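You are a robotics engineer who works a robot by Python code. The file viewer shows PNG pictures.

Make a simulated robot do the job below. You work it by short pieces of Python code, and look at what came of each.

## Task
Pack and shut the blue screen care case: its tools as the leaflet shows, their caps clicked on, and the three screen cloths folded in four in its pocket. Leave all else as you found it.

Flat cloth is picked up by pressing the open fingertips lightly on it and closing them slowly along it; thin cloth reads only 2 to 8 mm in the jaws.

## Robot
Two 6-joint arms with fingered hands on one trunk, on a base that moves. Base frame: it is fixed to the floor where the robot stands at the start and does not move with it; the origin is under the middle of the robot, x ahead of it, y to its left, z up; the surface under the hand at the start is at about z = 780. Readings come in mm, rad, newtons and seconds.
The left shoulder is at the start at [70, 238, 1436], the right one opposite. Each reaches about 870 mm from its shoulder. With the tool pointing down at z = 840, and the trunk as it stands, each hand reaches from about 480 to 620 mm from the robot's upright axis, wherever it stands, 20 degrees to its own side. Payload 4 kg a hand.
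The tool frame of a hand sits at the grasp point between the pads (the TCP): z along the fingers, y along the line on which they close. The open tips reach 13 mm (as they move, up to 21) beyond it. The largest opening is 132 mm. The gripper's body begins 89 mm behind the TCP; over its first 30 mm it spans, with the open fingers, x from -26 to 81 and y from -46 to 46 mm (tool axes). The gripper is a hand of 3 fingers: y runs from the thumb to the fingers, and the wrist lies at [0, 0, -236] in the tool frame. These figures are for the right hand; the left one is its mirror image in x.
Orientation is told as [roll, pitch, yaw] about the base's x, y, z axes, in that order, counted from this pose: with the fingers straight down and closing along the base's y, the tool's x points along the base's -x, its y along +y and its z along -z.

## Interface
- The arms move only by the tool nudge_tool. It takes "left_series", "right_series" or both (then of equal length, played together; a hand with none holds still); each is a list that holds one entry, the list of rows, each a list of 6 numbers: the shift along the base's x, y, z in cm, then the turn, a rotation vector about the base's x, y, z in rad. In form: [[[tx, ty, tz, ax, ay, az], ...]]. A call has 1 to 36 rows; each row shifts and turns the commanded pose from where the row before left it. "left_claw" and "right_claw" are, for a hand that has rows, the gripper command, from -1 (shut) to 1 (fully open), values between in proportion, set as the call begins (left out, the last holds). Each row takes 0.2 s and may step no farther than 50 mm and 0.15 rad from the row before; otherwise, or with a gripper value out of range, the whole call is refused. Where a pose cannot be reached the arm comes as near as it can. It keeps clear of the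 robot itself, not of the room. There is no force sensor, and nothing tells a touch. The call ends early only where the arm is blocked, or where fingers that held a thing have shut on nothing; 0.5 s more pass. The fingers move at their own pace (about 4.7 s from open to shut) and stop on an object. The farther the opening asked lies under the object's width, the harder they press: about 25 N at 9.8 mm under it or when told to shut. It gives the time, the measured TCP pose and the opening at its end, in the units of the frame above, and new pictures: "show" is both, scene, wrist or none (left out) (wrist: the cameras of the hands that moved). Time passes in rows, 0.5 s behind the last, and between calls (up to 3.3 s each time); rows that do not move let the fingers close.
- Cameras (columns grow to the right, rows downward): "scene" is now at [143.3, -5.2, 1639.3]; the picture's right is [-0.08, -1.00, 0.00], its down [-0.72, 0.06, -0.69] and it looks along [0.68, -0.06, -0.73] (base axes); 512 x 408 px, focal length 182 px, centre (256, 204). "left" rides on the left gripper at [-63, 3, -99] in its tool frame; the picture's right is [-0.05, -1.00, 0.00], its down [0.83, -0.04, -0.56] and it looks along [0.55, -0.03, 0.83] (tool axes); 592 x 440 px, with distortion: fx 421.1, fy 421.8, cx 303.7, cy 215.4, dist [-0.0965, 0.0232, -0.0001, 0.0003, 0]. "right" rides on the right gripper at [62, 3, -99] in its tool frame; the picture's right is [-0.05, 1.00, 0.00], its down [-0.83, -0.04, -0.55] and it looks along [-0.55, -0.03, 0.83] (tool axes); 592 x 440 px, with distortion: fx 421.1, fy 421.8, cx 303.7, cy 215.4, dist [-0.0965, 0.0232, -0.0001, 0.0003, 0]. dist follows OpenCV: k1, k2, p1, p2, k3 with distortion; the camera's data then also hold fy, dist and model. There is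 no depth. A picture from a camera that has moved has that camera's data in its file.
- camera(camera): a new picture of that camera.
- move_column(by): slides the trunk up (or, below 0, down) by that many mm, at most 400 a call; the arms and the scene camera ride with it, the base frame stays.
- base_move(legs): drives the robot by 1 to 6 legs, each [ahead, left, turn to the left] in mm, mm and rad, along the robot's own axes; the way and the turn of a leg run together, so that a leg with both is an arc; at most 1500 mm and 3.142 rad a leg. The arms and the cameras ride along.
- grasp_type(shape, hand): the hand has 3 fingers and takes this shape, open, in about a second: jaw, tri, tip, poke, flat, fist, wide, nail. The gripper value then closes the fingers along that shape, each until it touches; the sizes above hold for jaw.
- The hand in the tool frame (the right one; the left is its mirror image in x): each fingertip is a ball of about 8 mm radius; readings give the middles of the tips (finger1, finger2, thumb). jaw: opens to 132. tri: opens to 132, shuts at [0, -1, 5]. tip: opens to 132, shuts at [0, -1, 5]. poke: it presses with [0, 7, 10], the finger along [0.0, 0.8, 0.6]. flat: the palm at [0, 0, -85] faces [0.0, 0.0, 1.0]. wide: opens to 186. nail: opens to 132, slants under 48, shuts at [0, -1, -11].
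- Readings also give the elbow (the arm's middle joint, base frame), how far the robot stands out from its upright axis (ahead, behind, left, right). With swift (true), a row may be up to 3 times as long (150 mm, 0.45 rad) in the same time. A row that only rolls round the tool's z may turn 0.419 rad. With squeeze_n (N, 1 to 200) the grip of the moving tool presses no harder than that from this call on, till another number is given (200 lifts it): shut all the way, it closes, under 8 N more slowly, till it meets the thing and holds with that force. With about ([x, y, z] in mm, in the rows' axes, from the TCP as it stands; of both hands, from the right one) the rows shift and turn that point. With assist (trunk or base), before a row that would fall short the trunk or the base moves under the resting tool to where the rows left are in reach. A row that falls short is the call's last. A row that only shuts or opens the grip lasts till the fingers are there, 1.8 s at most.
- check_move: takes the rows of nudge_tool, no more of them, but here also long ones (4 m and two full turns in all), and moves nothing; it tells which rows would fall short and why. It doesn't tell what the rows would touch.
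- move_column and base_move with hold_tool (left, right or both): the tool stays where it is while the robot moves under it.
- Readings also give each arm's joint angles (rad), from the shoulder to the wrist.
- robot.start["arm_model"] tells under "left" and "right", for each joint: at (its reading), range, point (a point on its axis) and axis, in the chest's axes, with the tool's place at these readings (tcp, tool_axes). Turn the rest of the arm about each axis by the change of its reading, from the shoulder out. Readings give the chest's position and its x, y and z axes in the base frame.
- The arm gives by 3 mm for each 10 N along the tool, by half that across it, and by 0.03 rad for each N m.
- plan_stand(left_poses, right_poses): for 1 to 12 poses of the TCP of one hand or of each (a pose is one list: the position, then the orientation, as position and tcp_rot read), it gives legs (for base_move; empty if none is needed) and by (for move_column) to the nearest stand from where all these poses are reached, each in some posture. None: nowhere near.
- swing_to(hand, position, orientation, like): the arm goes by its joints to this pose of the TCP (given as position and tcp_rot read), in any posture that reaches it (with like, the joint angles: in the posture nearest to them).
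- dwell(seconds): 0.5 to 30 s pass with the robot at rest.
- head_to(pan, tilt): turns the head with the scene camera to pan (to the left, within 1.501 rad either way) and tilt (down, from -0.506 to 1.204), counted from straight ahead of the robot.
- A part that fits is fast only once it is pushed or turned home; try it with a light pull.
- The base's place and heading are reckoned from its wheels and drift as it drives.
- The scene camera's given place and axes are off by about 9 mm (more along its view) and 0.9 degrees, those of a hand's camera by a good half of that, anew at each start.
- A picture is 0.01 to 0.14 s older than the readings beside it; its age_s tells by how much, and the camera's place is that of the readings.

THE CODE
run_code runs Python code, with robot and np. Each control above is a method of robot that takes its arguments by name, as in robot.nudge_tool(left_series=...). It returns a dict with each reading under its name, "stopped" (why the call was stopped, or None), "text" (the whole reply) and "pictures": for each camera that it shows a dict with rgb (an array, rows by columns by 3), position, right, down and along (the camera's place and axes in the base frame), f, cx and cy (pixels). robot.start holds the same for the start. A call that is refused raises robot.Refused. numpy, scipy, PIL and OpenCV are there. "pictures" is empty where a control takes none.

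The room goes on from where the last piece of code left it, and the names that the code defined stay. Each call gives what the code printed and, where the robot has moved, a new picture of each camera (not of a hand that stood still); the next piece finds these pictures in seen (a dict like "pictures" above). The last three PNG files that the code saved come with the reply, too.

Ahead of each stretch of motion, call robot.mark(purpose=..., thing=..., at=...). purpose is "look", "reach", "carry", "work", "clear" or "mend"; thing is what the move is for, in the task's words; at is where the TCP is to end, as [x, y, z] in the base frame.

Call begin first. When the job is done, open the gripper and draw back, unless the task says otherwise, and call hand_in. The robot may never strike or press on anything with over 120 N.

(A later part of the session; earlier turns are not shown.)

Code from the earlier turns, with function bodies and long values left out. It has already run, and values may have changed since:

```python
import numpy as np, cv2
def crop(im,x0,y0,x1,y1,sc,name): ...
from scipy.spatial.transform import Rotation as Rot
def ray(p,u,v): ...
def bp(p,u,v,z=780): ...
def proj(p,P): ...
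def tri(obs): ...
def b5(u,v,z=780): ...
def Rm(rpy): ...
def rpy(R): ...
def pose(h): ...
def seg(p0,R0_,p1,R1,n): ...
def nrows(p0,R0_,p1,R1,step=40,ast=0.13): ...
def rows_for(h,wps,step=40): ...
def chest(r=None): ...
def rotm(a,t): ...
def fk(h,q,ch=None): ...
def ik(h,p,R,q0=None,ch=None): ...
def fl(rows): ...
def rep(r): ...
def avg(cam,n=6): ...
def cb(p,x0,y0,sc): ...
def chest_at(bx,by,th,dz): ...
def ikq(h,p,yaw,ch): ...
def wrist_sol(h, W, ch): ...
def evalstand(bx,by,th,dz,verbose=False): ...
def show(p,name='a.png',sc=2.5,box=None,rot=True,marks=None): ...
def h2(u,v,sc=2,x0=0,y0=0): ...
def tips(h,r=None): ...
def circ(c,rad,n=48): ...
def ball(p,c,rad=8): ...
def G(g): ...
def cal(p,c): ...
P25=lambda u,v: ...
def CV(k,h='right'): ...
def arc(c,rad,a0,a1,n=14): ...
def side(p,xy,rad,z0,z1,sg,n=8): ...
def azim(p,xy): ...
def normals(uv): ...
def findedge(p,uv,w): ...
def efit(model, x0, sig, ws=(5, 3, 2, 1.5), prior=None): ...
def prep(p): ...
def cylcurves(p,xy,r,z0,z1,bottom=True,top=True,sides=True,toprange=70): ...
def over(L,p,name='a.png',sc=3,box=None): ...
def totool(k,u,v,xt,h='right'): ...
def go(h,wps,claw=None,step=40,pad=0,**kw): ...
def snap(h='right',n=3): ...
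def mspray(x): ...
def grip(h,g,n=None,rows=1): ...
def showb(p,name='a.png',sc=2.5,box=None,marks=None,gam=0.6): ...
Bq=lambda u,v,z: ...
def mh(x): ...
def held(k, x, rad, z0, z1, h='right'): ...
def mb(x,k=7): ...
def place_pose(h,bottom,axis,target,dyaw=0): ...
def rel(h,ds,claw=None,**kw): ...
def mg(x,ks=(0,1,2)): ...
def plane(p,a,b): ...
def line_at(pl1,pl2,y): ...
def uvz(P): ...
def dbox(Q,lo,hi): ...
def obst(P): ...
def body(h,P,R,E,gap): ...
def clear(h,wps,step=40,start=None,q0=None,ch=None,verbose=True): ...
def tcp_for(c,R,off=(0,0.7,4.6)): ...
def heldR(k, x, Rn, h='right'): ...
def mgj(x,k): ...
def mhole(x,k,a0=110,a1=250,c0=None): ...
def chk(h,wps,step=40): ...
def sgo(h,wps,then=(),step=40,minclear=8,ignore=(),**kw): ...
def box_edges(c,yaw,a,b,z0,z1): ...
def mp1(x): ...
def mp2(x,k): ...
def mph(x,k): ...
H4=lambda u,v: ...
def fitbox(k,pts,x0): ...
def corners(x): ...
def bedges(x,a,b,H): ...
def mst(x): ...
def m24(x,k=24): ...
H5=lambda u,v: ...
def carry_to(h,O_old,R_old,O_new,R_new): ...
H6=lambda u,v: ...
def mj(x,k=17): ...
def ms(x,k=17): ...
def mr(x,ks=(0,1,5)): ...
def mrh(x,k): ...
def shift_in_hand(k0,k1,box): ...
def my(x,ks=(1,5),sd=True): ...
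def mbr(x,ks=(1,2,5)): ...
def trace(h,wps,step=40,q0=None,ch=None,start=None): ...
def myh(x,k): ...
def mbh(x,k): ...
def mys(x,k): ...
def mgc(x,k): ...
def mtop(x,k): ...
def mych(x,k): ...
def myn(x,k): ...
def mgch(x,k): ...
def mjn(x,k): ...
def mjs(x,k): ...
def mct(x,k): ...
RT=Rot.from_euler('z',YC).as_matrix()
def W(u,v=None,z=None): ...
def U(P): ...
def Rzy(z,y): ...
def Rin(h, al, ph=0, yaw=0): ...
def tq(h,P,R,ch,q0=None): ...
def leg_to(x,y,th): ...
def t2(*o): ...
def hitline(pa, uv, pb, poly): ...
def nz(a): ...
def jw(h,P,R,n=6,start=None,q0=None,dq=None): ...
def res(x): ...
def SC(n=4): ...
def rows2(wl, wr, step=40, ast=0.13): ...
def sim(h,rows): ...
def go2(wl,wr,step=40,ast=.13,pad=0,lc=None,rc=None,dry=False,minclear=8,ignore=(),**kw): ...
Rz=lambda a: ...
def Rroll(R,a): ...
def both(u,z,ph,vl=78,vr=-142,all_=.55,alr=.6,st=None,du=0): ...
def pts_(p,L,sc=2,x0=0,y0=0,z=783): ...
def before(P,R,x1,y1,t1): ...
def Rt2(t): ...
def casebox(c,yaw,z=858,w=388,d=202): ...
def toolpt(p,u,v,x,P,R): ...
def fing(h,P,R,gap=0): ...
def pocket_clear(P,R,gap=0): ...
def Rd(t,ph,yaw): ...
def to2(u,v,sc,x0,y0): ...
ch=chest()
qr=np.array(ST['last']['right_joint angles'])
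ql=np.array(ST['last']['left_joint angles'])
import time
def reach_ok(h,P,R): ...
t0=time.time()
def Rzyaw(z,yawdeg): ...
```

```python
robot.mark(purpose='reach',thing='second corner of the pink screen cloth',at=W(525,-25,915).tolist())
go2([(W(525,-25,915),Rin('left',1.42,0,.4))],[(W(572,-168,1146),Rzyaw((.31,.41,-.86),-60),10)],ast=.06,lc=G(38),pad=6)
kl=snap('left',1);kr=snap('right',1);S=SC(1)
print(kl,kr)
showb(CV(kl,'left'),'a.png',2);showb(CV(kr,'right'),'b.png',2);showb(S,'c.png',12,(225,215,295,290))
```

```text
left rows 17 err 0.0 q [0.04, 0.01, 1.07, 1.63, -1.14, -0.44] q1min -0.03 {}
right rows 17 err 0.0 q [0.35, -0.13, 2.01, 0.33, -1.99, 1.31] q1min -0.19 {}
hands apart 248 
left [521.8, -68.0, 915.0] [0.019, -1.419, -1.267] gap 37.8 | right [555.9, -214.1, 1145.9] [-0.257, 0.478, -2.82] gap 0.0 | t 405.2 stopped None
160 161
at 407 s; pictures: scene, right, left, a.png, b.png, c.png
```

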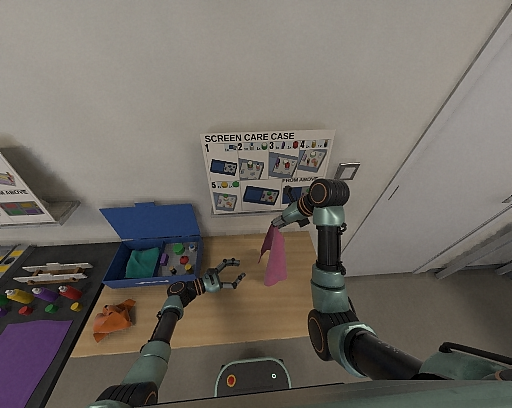

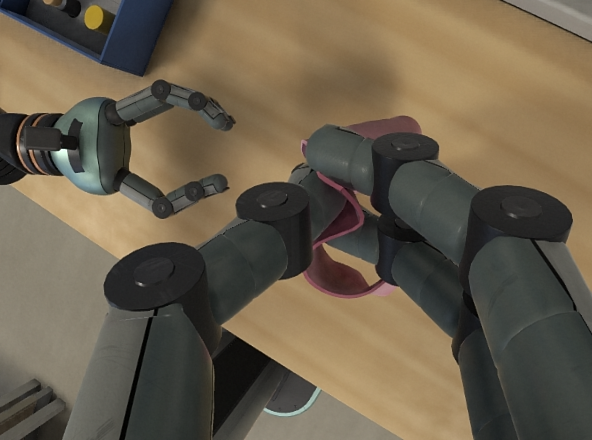

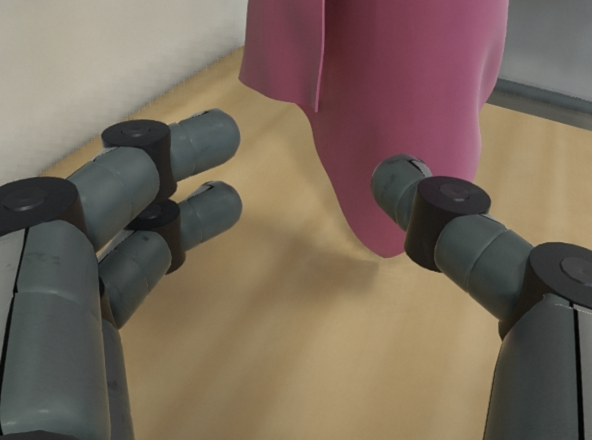

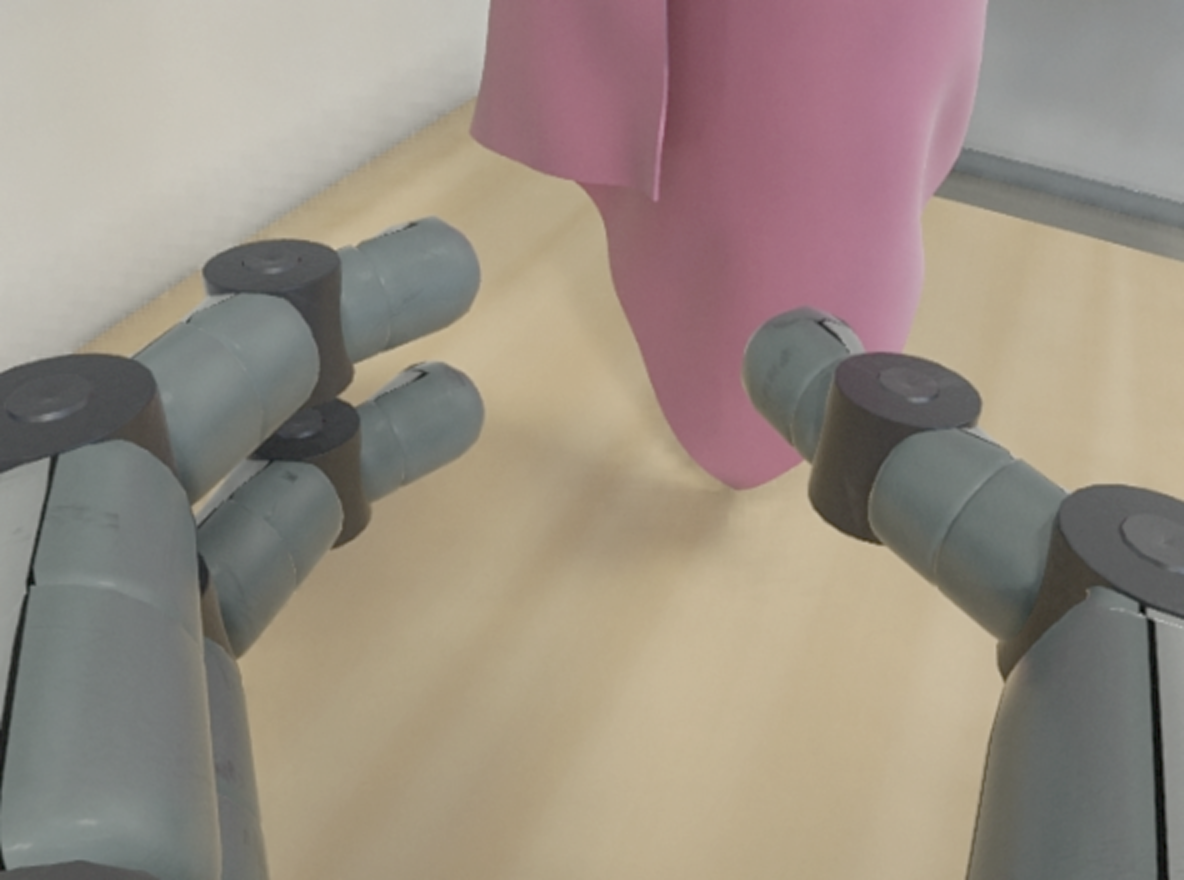

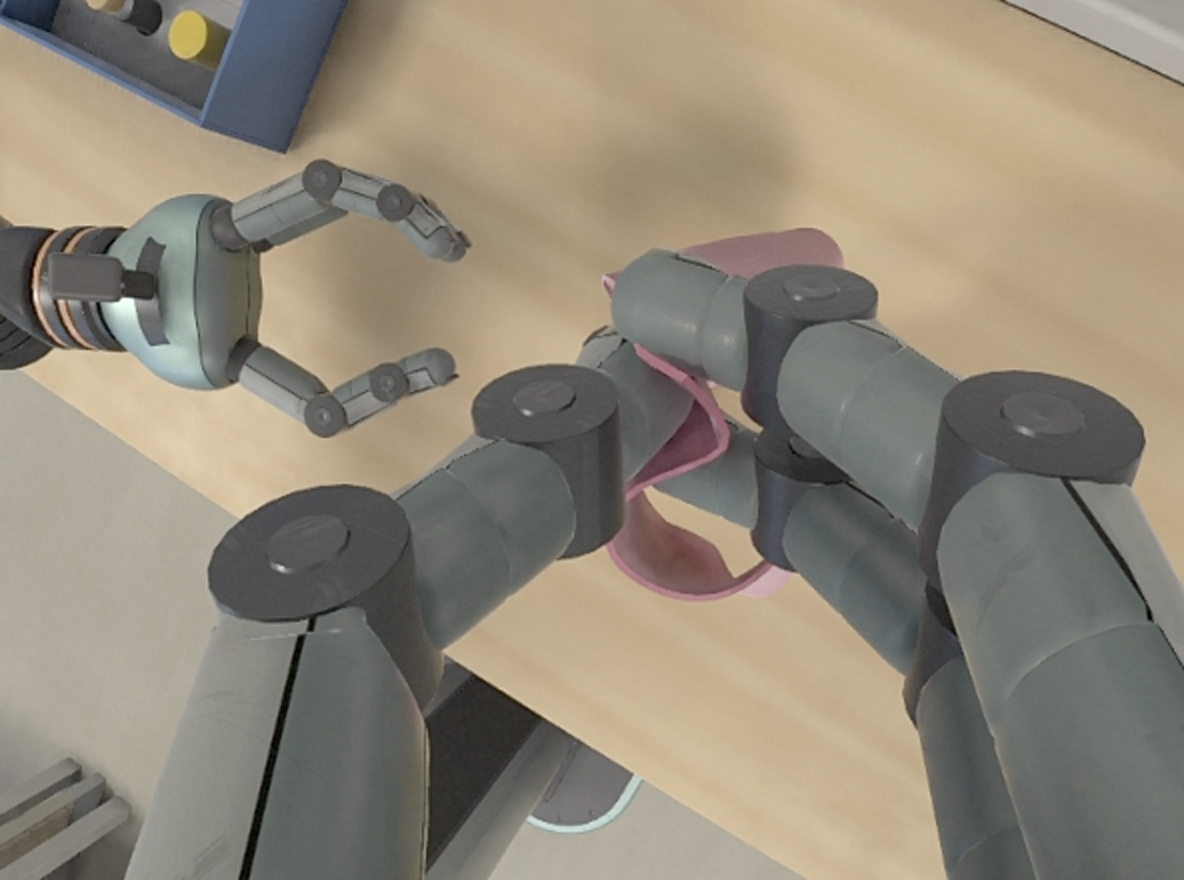

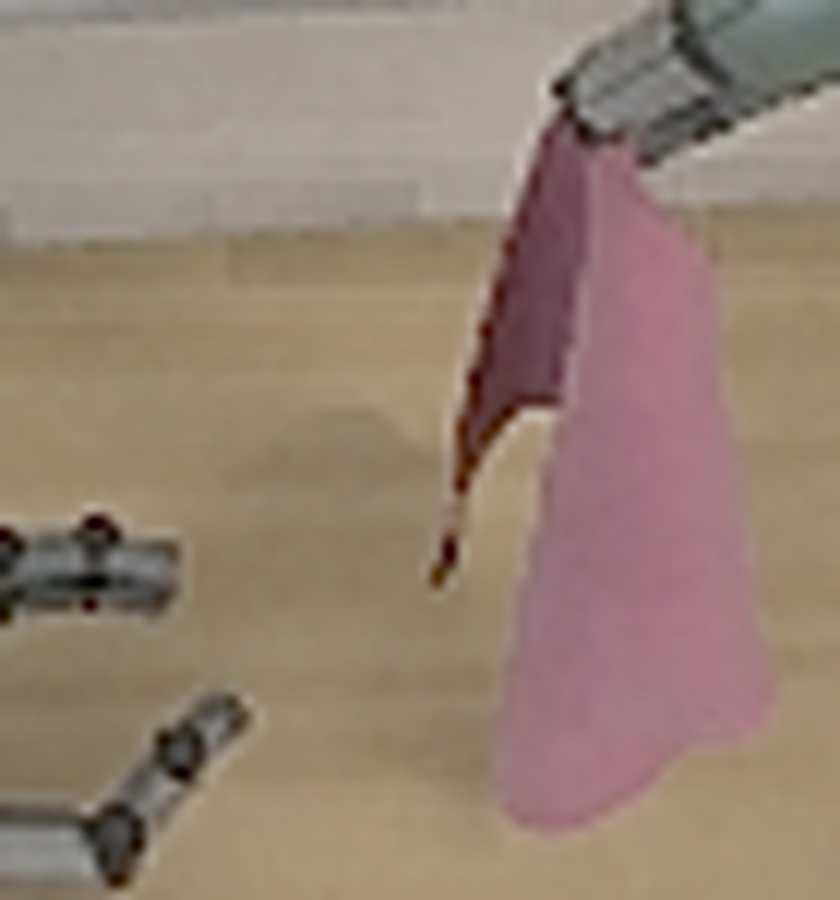

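```python
print(t2((160,656,201),(S,*to2(435,592,12,225,215))),t2((160,656,201),(161,602,277)))
kl=snap('left',1);kr=snap('right',1);S=SC(1)
print(kl,kr)
showb(CV(kl,'left'),'a.png',2);showb(CV(kr,'right'),'b.png',4,(240,90,440,230));showb(S,'c.png',12,(225,215,295,290))
```

```text
(array([ 552.5, -118.7,  893.2]), [0.3, 0.3]) (array([557.9, -93.8, 904.9]), [12.9, 12.9])
162 163
at 413 s; pictures: a.png, b.png, c.png
```

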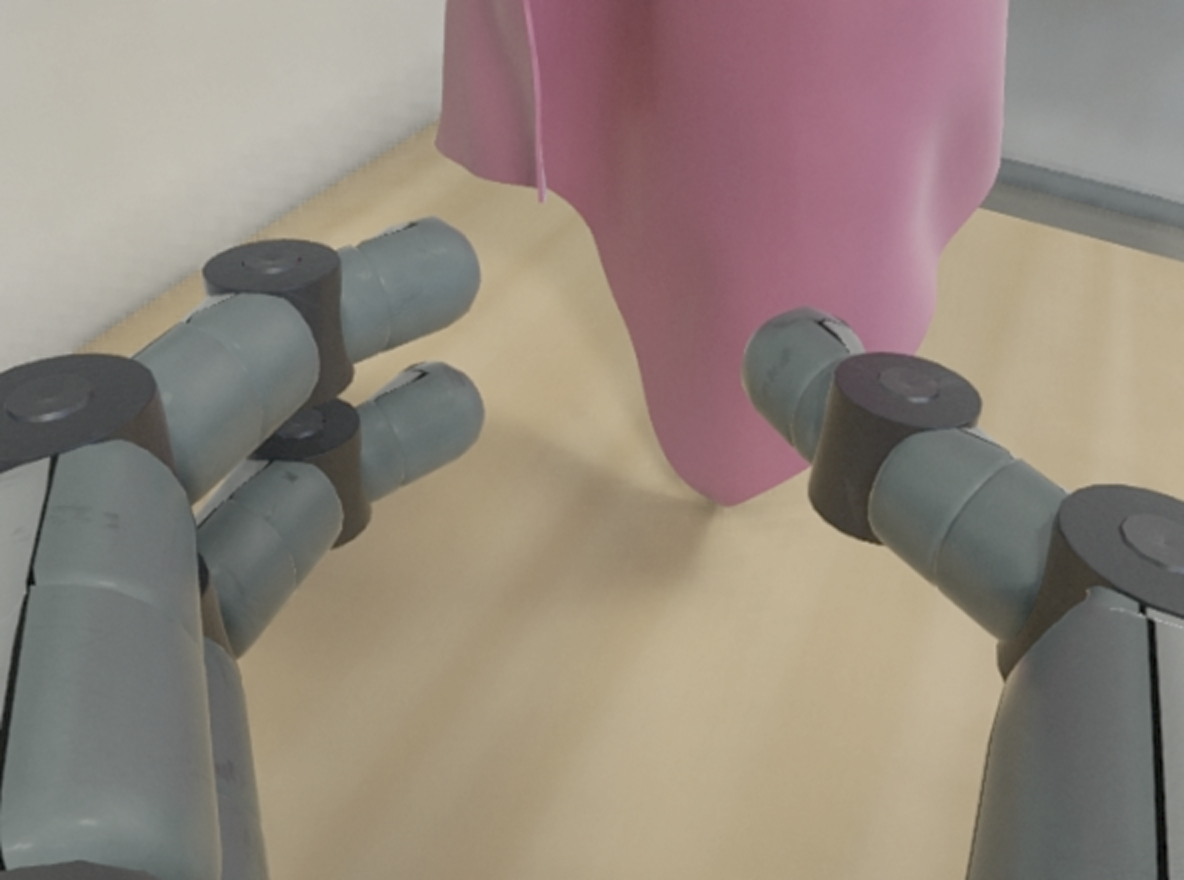

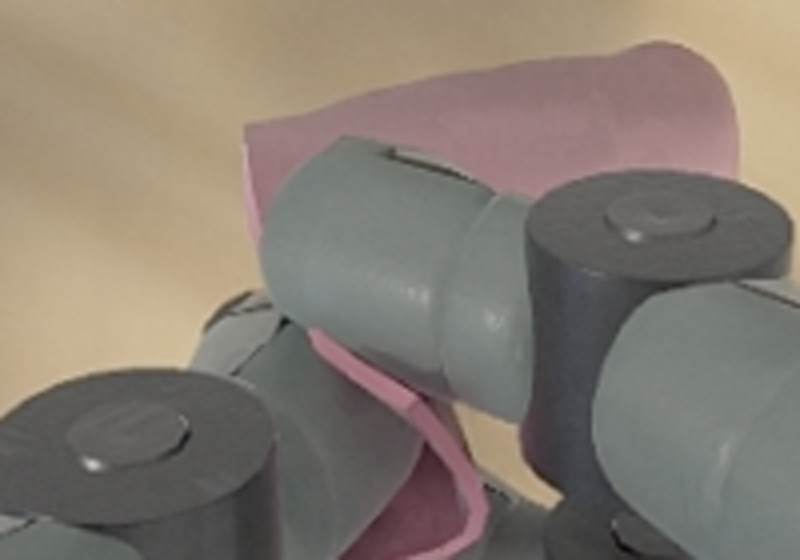

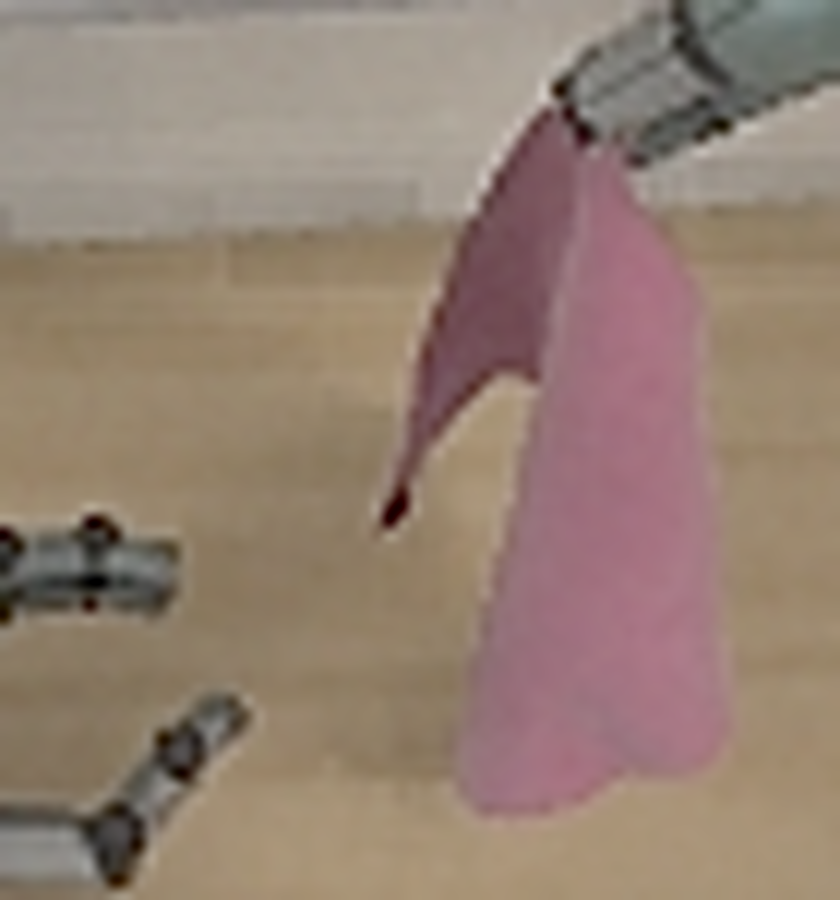

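```python
print(t2((162,542,202),(163,*to2(245,125,4,240,90))),t2((162,542,202),(S,*to2(385,530,12,225,215))))
from PIL import Image
fr=[];fr2=[]
for i in range(8):
    a=robot.camera(camera='left');b=robot.camera(camera='right')
    fr.append(a['pictures']['left']['rgb'][0:130,220:370]);fr2.append(b['pictures']['right']['rgb'][90:220,270:420])
M=np.vstack([np.hstack(fr[:4]),np.hstack(fr2[:4]),np.hstack(fr[4:]),np.hstack(fr2[4:])])
Image.fromarray((255*(M/255.)**.6).astype(np.uint8)).resize((M.shape[1]*2,M.shape[0]*2),Image.BICUBIC).save('a.png')
```

```text
(array([576.3, -86.1, 903.2]), [7.9, 7.9]) (array([ 576.6, -102.9,  894.7]), [0.5, 0.5])
at 415 s; pictures: a.png
```

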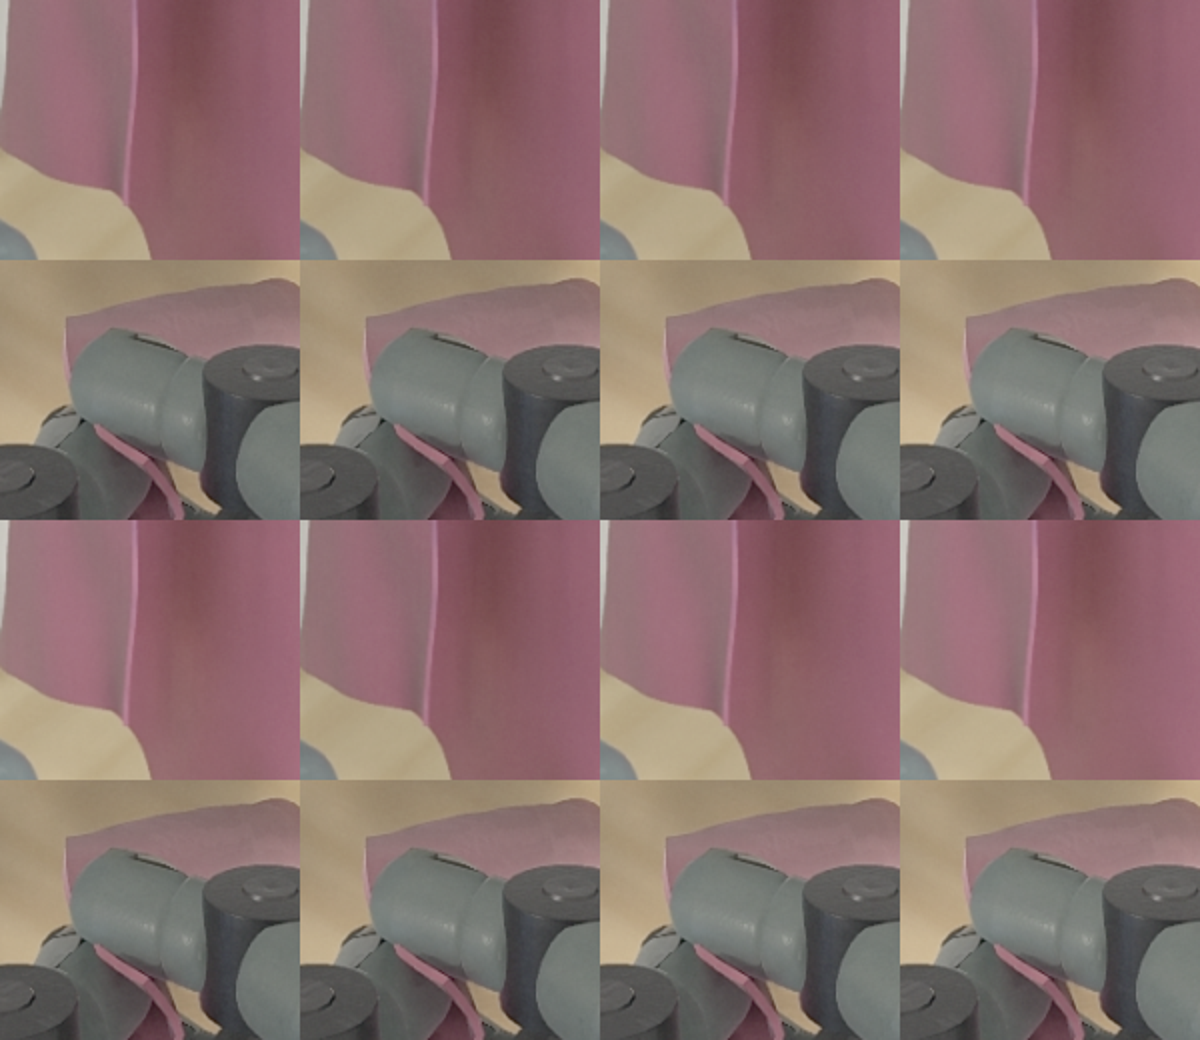

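```python
kl=snap('left',1);kr=snap('right',1);S=SC(2)
print(kl,kr)
print(t2((kl,567,207),(kr,606,238)))
showb(CV(kl,'left'),'a.png',5,(200,0,360,130));showb(CV(kr,'right'),'b.png',5,(270,80,440,190));showb(S,'c.png',12,(225,215,295,290))
```

```text
164 165
(array([575.1, -87.9, 902.2]), [11.6, 11.6])
at 415 s; pictures: a.png, b.png, c.png
```

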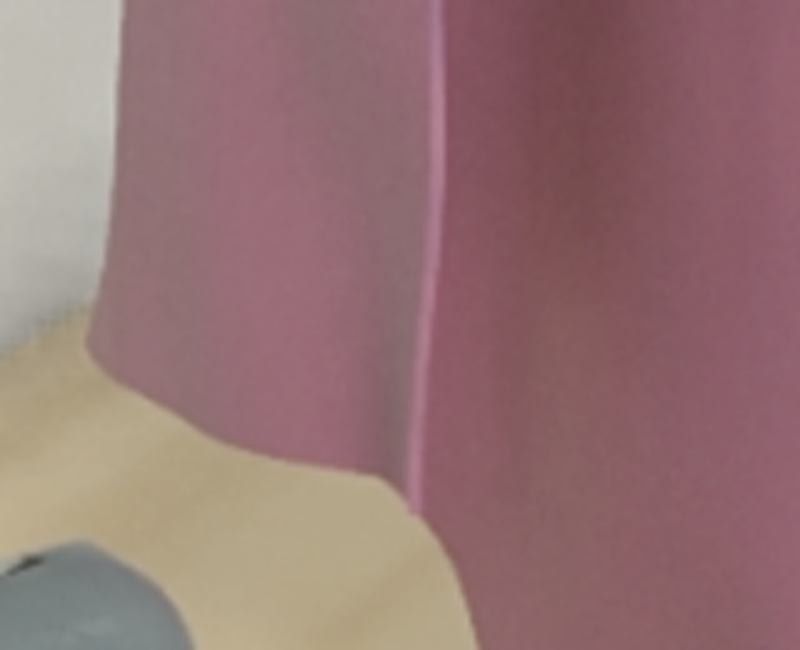

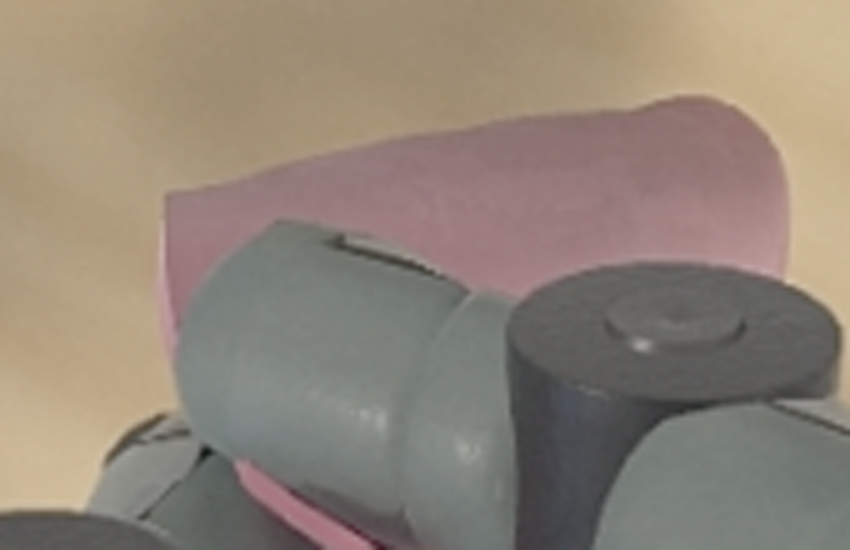

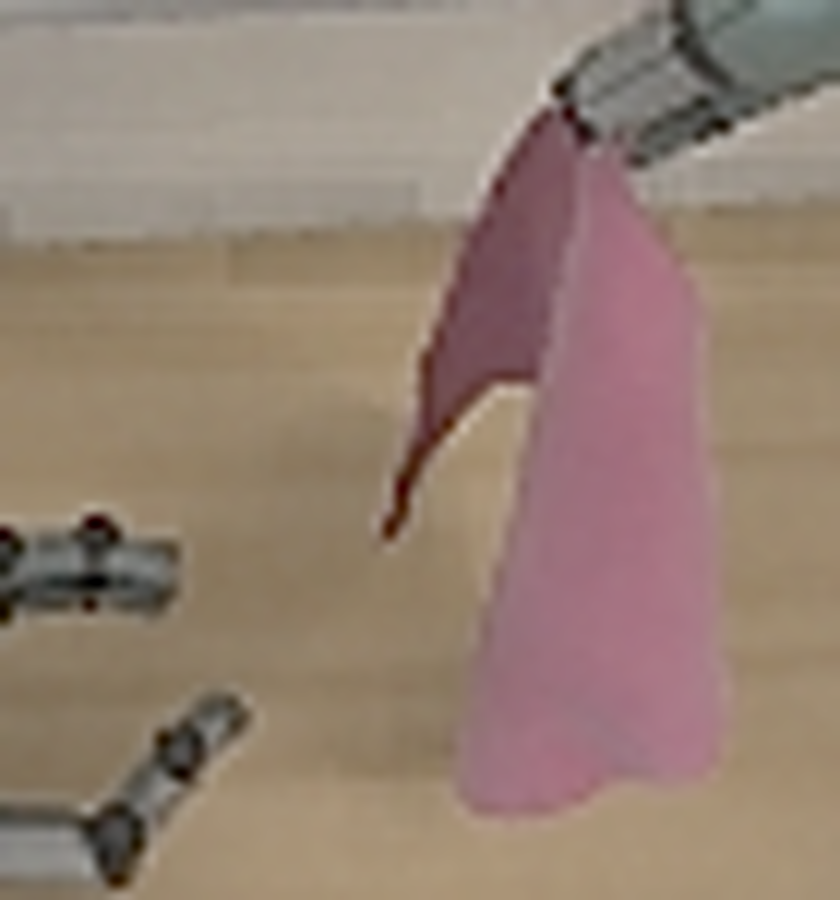

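```python
N,e=t2((164,566,206),(S,*to2(385,547,12,225,215)));print(N,e)
pl=CV(164,'left');sp=[to2(a,b,12,225,215) for a,b in [(385,547),(420,470),(450,420),(495,382)]]
for uv in [(375,475),(280,460),(200,430),(90,350)]: print(hitline(pl,to2(*uv,5,200,0),S,sp))
Rl=Rin('left',1.42,0,.4);zt=RT.T@Rl[:,2]
Pp=N+np.array([.42,-.9,0])*17+[0,0,17];T=Pp-4.5*zt;print(T)
go2([(W(*(T-45*zt)),Rl,25),(W(*T),Rl,15)],[None,None],lc=G(28),pad=1)
kl=snap('left',1);kr=snap('right',1);S=SC(1)
showb(CV(kl,'left'),'a.png',2);showb(CV(kr,'right'),'b.png',2);showb(S,'c.png',12,(225,215,295,290))
```

```text
[ 569.7 -102.2  895.6] [0.3, 0.3]
(array([ 575.2, -105.4,  896.9]), np.float64(0.0))
(array([ 589.4, -112.1,  892.3]), np.float64(0.1))
(array([ 602.6, -118.6,  890. ]), np.float64(0.0))
(array([ 629.3, -138.4,  886. ]), np.float64(0.0))
[ 575.1 -113.4  913.3]
left rows 7 err 0.0 q [0.26, -0.14, 0.76, 1.56, -1.04, -0.55] q1min -0.14 {}
right rows 7 err 0.0 q [0.35, -0.13, 2.01, 0.32, -2.0, 1.31] q1min -0.13 {}
hands apart 208 
left [564.0, -159.9, 913.4] [0.007, -1.421, -1.265] gap 27.2 | right [555.9, -214.1, 1146.2] [-0.257, 0.478, -2.82] gap 0.0 | t 416.9 stopped None
at 418 s; pictures: scene, left, a.png, b.png, c.png
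```

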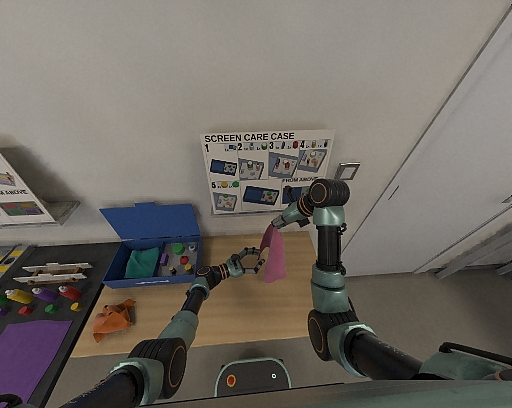

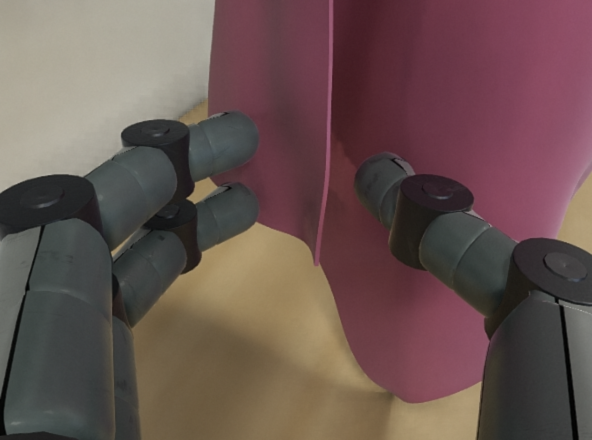

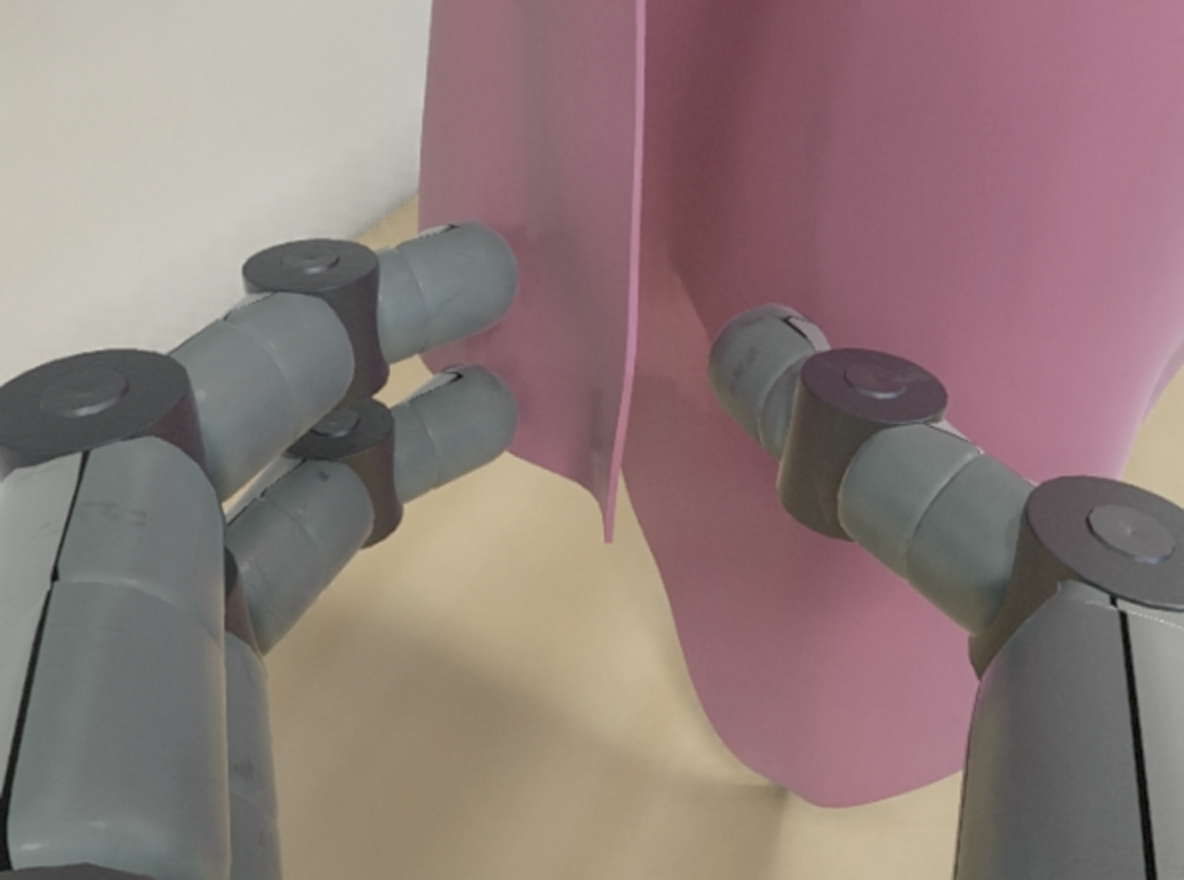

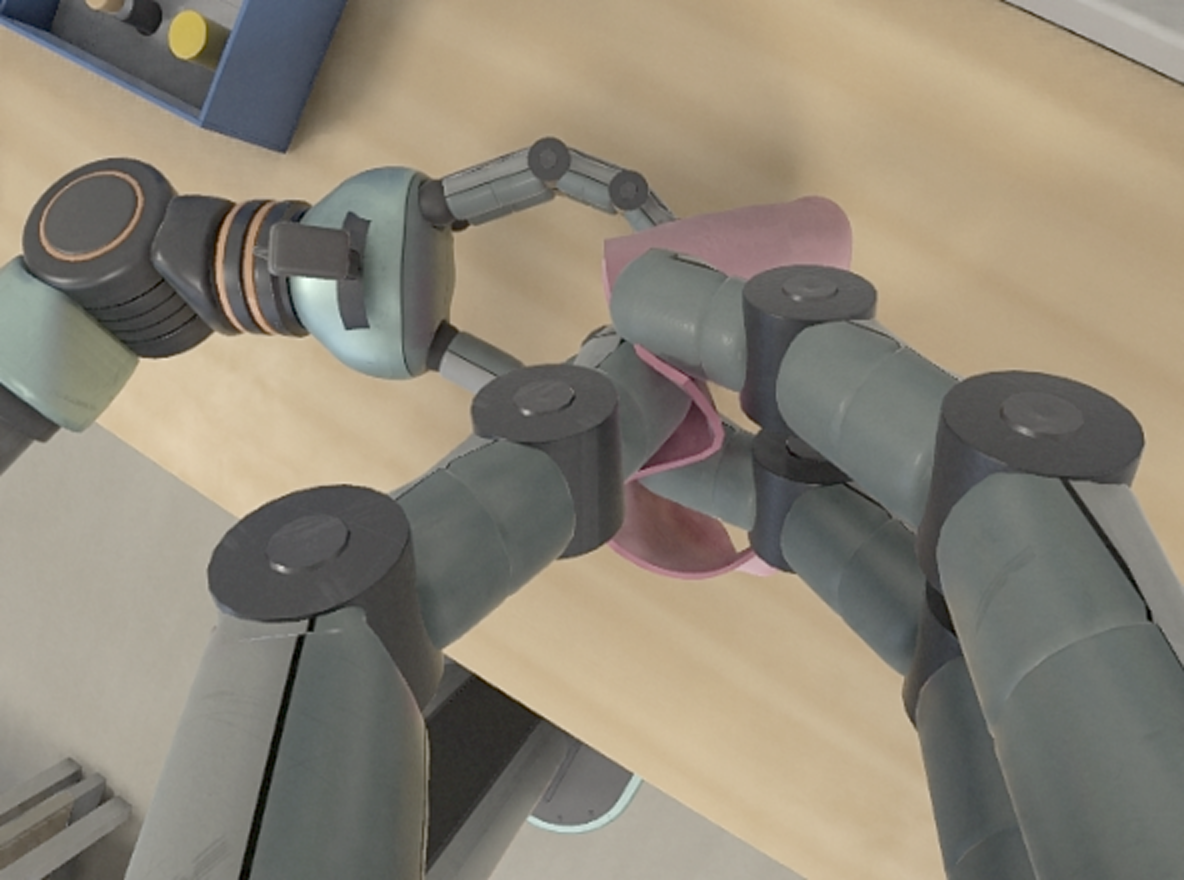

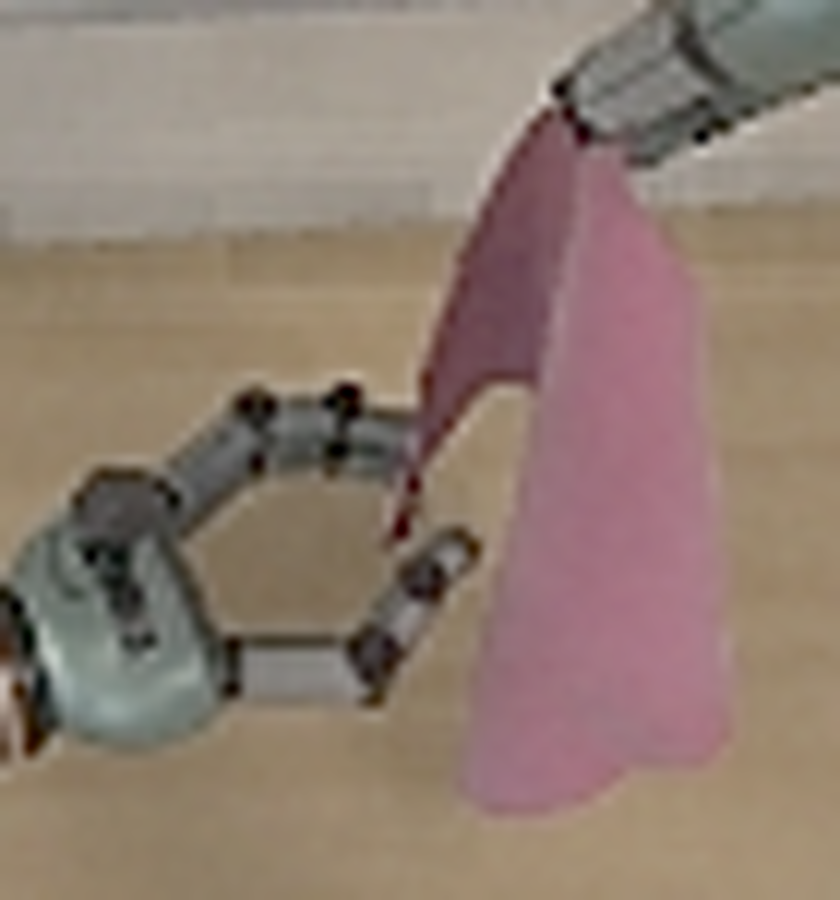

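```python
robot.mark(purpose='work',thing='pink screen cloth: pinch the second corner and stretch it',at=W(450,78,1065).tolist())
r=robot.nudge_tool(left_series=[[[0]*6]*4],left_claw=-1.0,squeeze_n=25);rep(r)
a,b=both(440,1068,.2,all_=.42,alr=.9)
wl=[(W(530,-25,995),Rin('left',1.0,.05,.2),25),a+(25,)]
wr=[(W(515,-165,1115),Rin('right',.68,.22,-.45)),b]
go2(wl,wr,ast=.11,dry=True)
```

```text
left [564.1, -160.0, 913.3] [0.007, -1.419, -1.264] gap 0.0 | right [556.1, -214.2, 1145.9] [-0.257, 0.478, -2.82] gap 0.0 | t 420.5 stopped None
left rows 14 err 0.0 q [-0.08, -0.07, 2.29, 0.39, -1.99, 0.15] q1min -0.13 {}
right rows 14 err 0.0 q [-0.12, 0.19, 2.09, 1.08, -1.62, 0.2] q1min -0.13 {}
hands apart 168
at 421 s; pictures: scene, left
```

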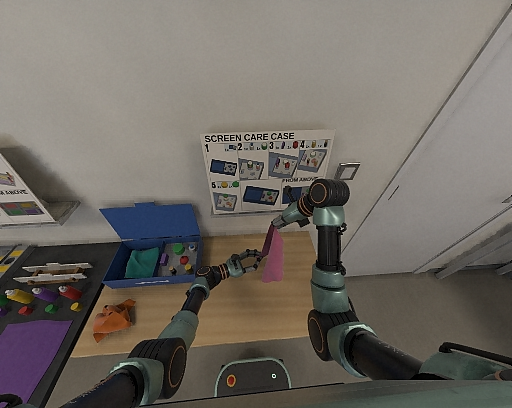

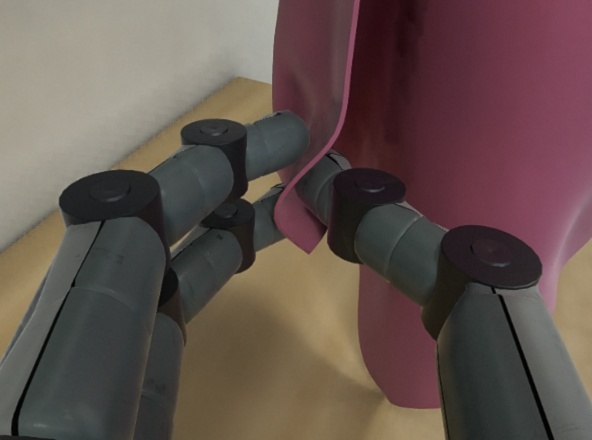

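```python
a,b=both(410,1060,.22,all_=.48,alr=.85)
wl=[(W(520,-25,995),Rin('left',1.0,.05,.2),25),a+(25,)]
wr=[(W(505,-165,1112),Rin('right',.68,.22,-.45)),b]
go2(wl,wr,ast=.11,pad=3)
kl=snap('left',1);kr=snap('right',1);S=SC(1)
showb(CV(kl,'left'),'a.png',1.6);showb(CV(kr,'right'),'b.png',1.6);showb(S,'c.png',6,(170,200,330,340))
```

```text
left rows 17 err 0.0 q [-0.22, 0.02, 2.36, 0.53, -1.87, 0.2] q1min -0.13 {}
right rows 17 err 0.0 q [-0.23, 0.18, 2.19, 1.01, -1.61, 0.18] q1min -0.13 {}
hands apart 167 
left [415.3, 44.5, 1060.2] [0.251, -0.464, -1.766] gap 0.0 | right [397.5, -174.5, 1061.1] [0.333, 0.829, -1.405] gap 0.0 | t 426.6 stopped None
at 429 s; pictures: scene, right, left, a.png, b.png, c.png
```

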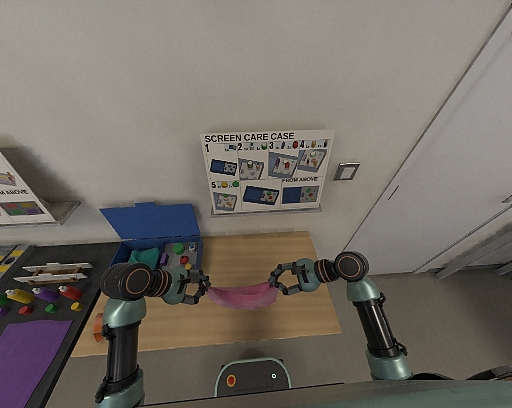

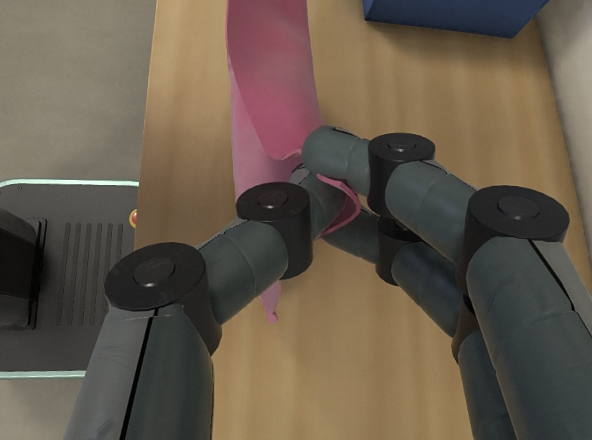

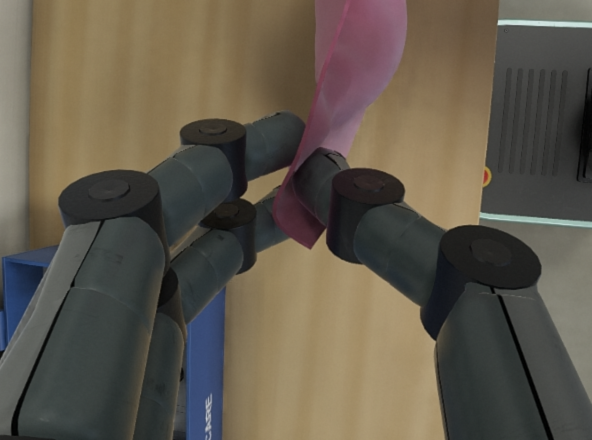

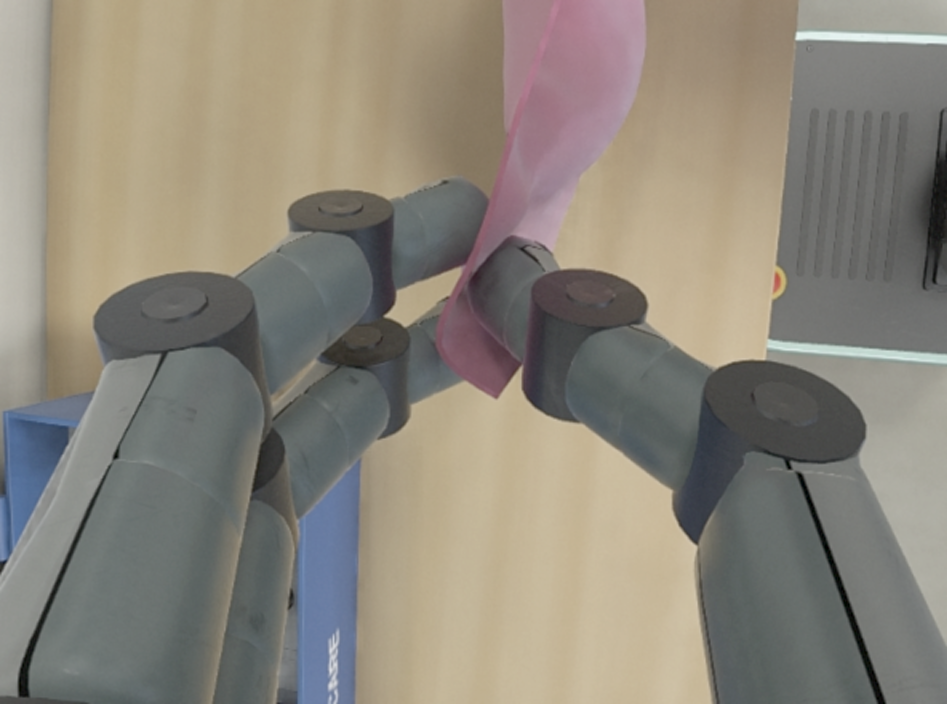

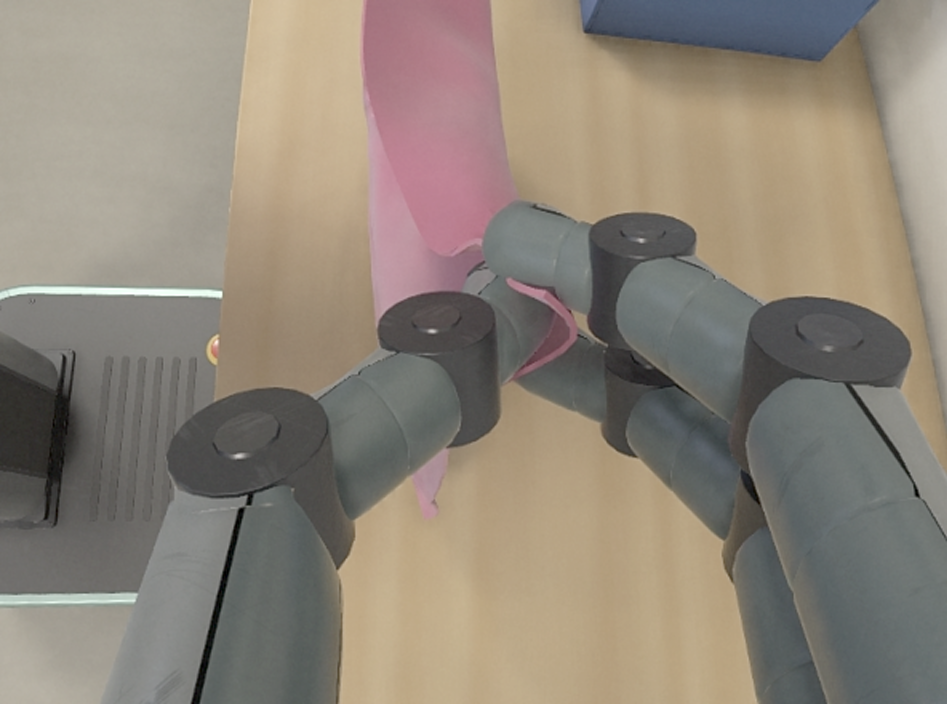

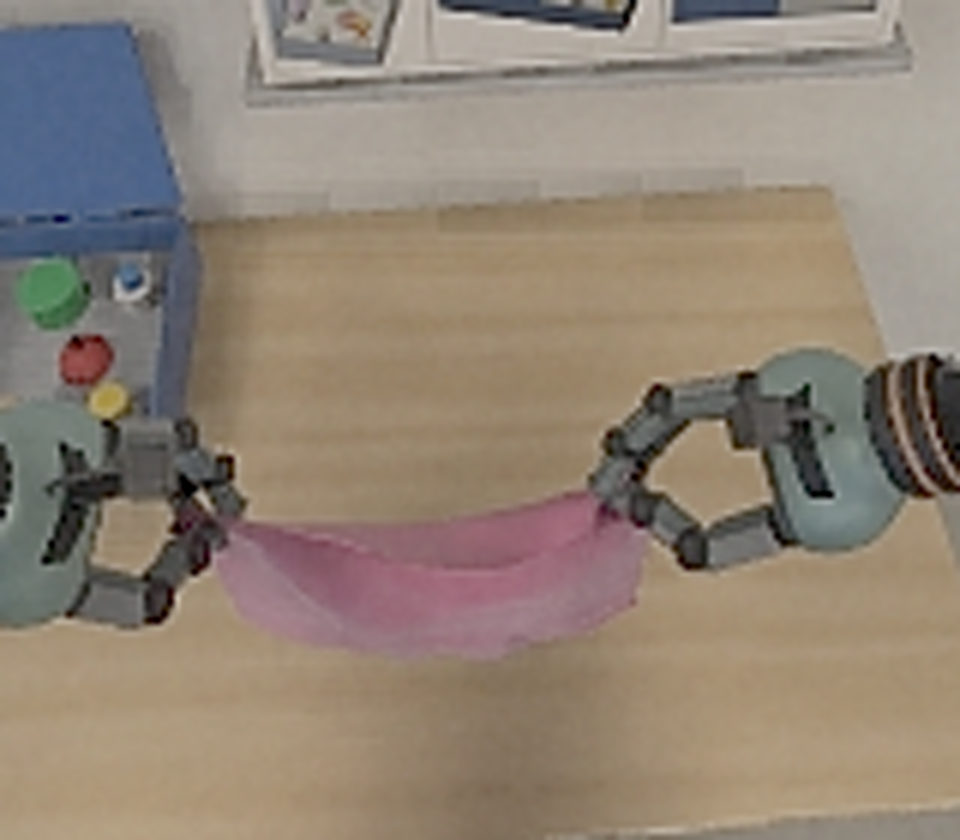

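```python
robot.mark(purpose='work',thing='pink screen cloth: lay it flat for the first fold',at=W(660,80,836).tolist())
path=[(412,1048,.22,14),(432,1012,.2,22),(480,962,.15,25),(540,908,.1,25),(595,865,.1,25),(630,846,.25,20),(660,836,.4,15)]
wl=[];wr=[]
for u,z,ph,st in path:
    a,b=both(u,z,ph,vl=80,vr=-154,all_=.48,alr=.85,st=st);wl.append(a);wr.append(b)
go2(wl,wr,ast=.1,pad=0)
kl=snap('left',1);kr=snap('right',1);S=SC(2);print(kl,kr)
showb(CV(kl,'left'),'a.png',1.6);showb(CV(kr,'right'),'b.png',1.6);showb(S,'c.png',7,(180,210,320,330))
```

```text
left rows 19 err 0.0 q [0.46, 0.01, 0.77, 0.63, -0.93, -0.4] q1min 0.01 {}
right rows 19 err 19.7 q [0.72, 0.04, 0.19, 1.17, -0.94, -0.96] q1min 0.04 {}
hands apart 218 right hand would fall short: row 16, 17, 18, 19 (row 16: the arm is stretched; short by 10.0 mm and 0.035 rad; the last pose is in reach with the trunk moved by -150.0 mm; with assist the robot looks for a place from which the rows are in reach)
left fingertips at the last pose, as now bent (base frame): [[671.0, 12.0, 839.0], [674.0, 34.0, 829.0], [662.0, 25.0, 831.0]]
right fingertips at the last pose, as now bent (base frame): [[646.0, -195.0, 842.0], [654.0, -211.0, 827.0], [644.0, -203.0, 833.0]]
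Traceback (most recent call last):
  File "code212", line 6, in <module>
    go2(wl,wr,ast=.1,pad=0)
    ~~~^^^^^^^^^^^^^^^^^^^^
  File "code123", line 37, in go2
    if not ok or bad or dm<5: raise RuntimeError('NOT MOVED '+str(bad))
                              ^^^^^^^^^^^^^^^^^^^^^^^^^^^^^^^^^^^^^^^^^
RuntimeError: NOT MOVED {}
at 430 s; pictures: scene
```

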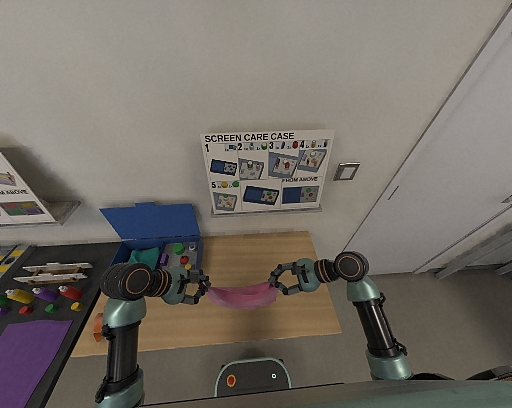

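```python
path=[(412,1048,.22,14,.85),(432,1012,.2,22,.85),(480,962,.15,25,.8),(540,908,.12,25,.72),(592,866,.18,25,.66),(628,846,.33,20,.64),(660,836,.5,15,.64)]
wl=[];wr=[]
for u,z,ph,st,ar in path:
    a,b=both(u,z,ph,vl=80,vr=-154,all_=.48,alr=ar,st=st);wl.append(a);wr.append(b)
go2(wl,wr,ast=.1,pad=0)
kl=snap('left',1);kr=snap('right',1);S=SC(2);print(kl,kr)
showb(CV(kl,'left'),'a.png',1.6);showb(CV(kr,'right'),'b.png',1.6);showb(S,'c.png',7,(180,210,320,330))
```

```text
left rows 20 err 0.0 q [0.39, 0.01, 0.85, 0.67, -0.85, -0.47] q1min 0.01 {}
right rows 20 err 0.0 q [0.52, 0.0, 0.57, 0.93, -0.85, -0.73] q1min 0.0 {}
hands apart 200 
left [664.4, 26.3, 835.5] [0.553, -0.417, -1.899] gap 0.0 | right [644.9, -207.0, 835.3] [0.595, 0.548, -1.307] gap 0.0 | t 434.5 stopped None
170 171
at 435 s; pictures: scene, right, left, a.png, b.png, c.png
```

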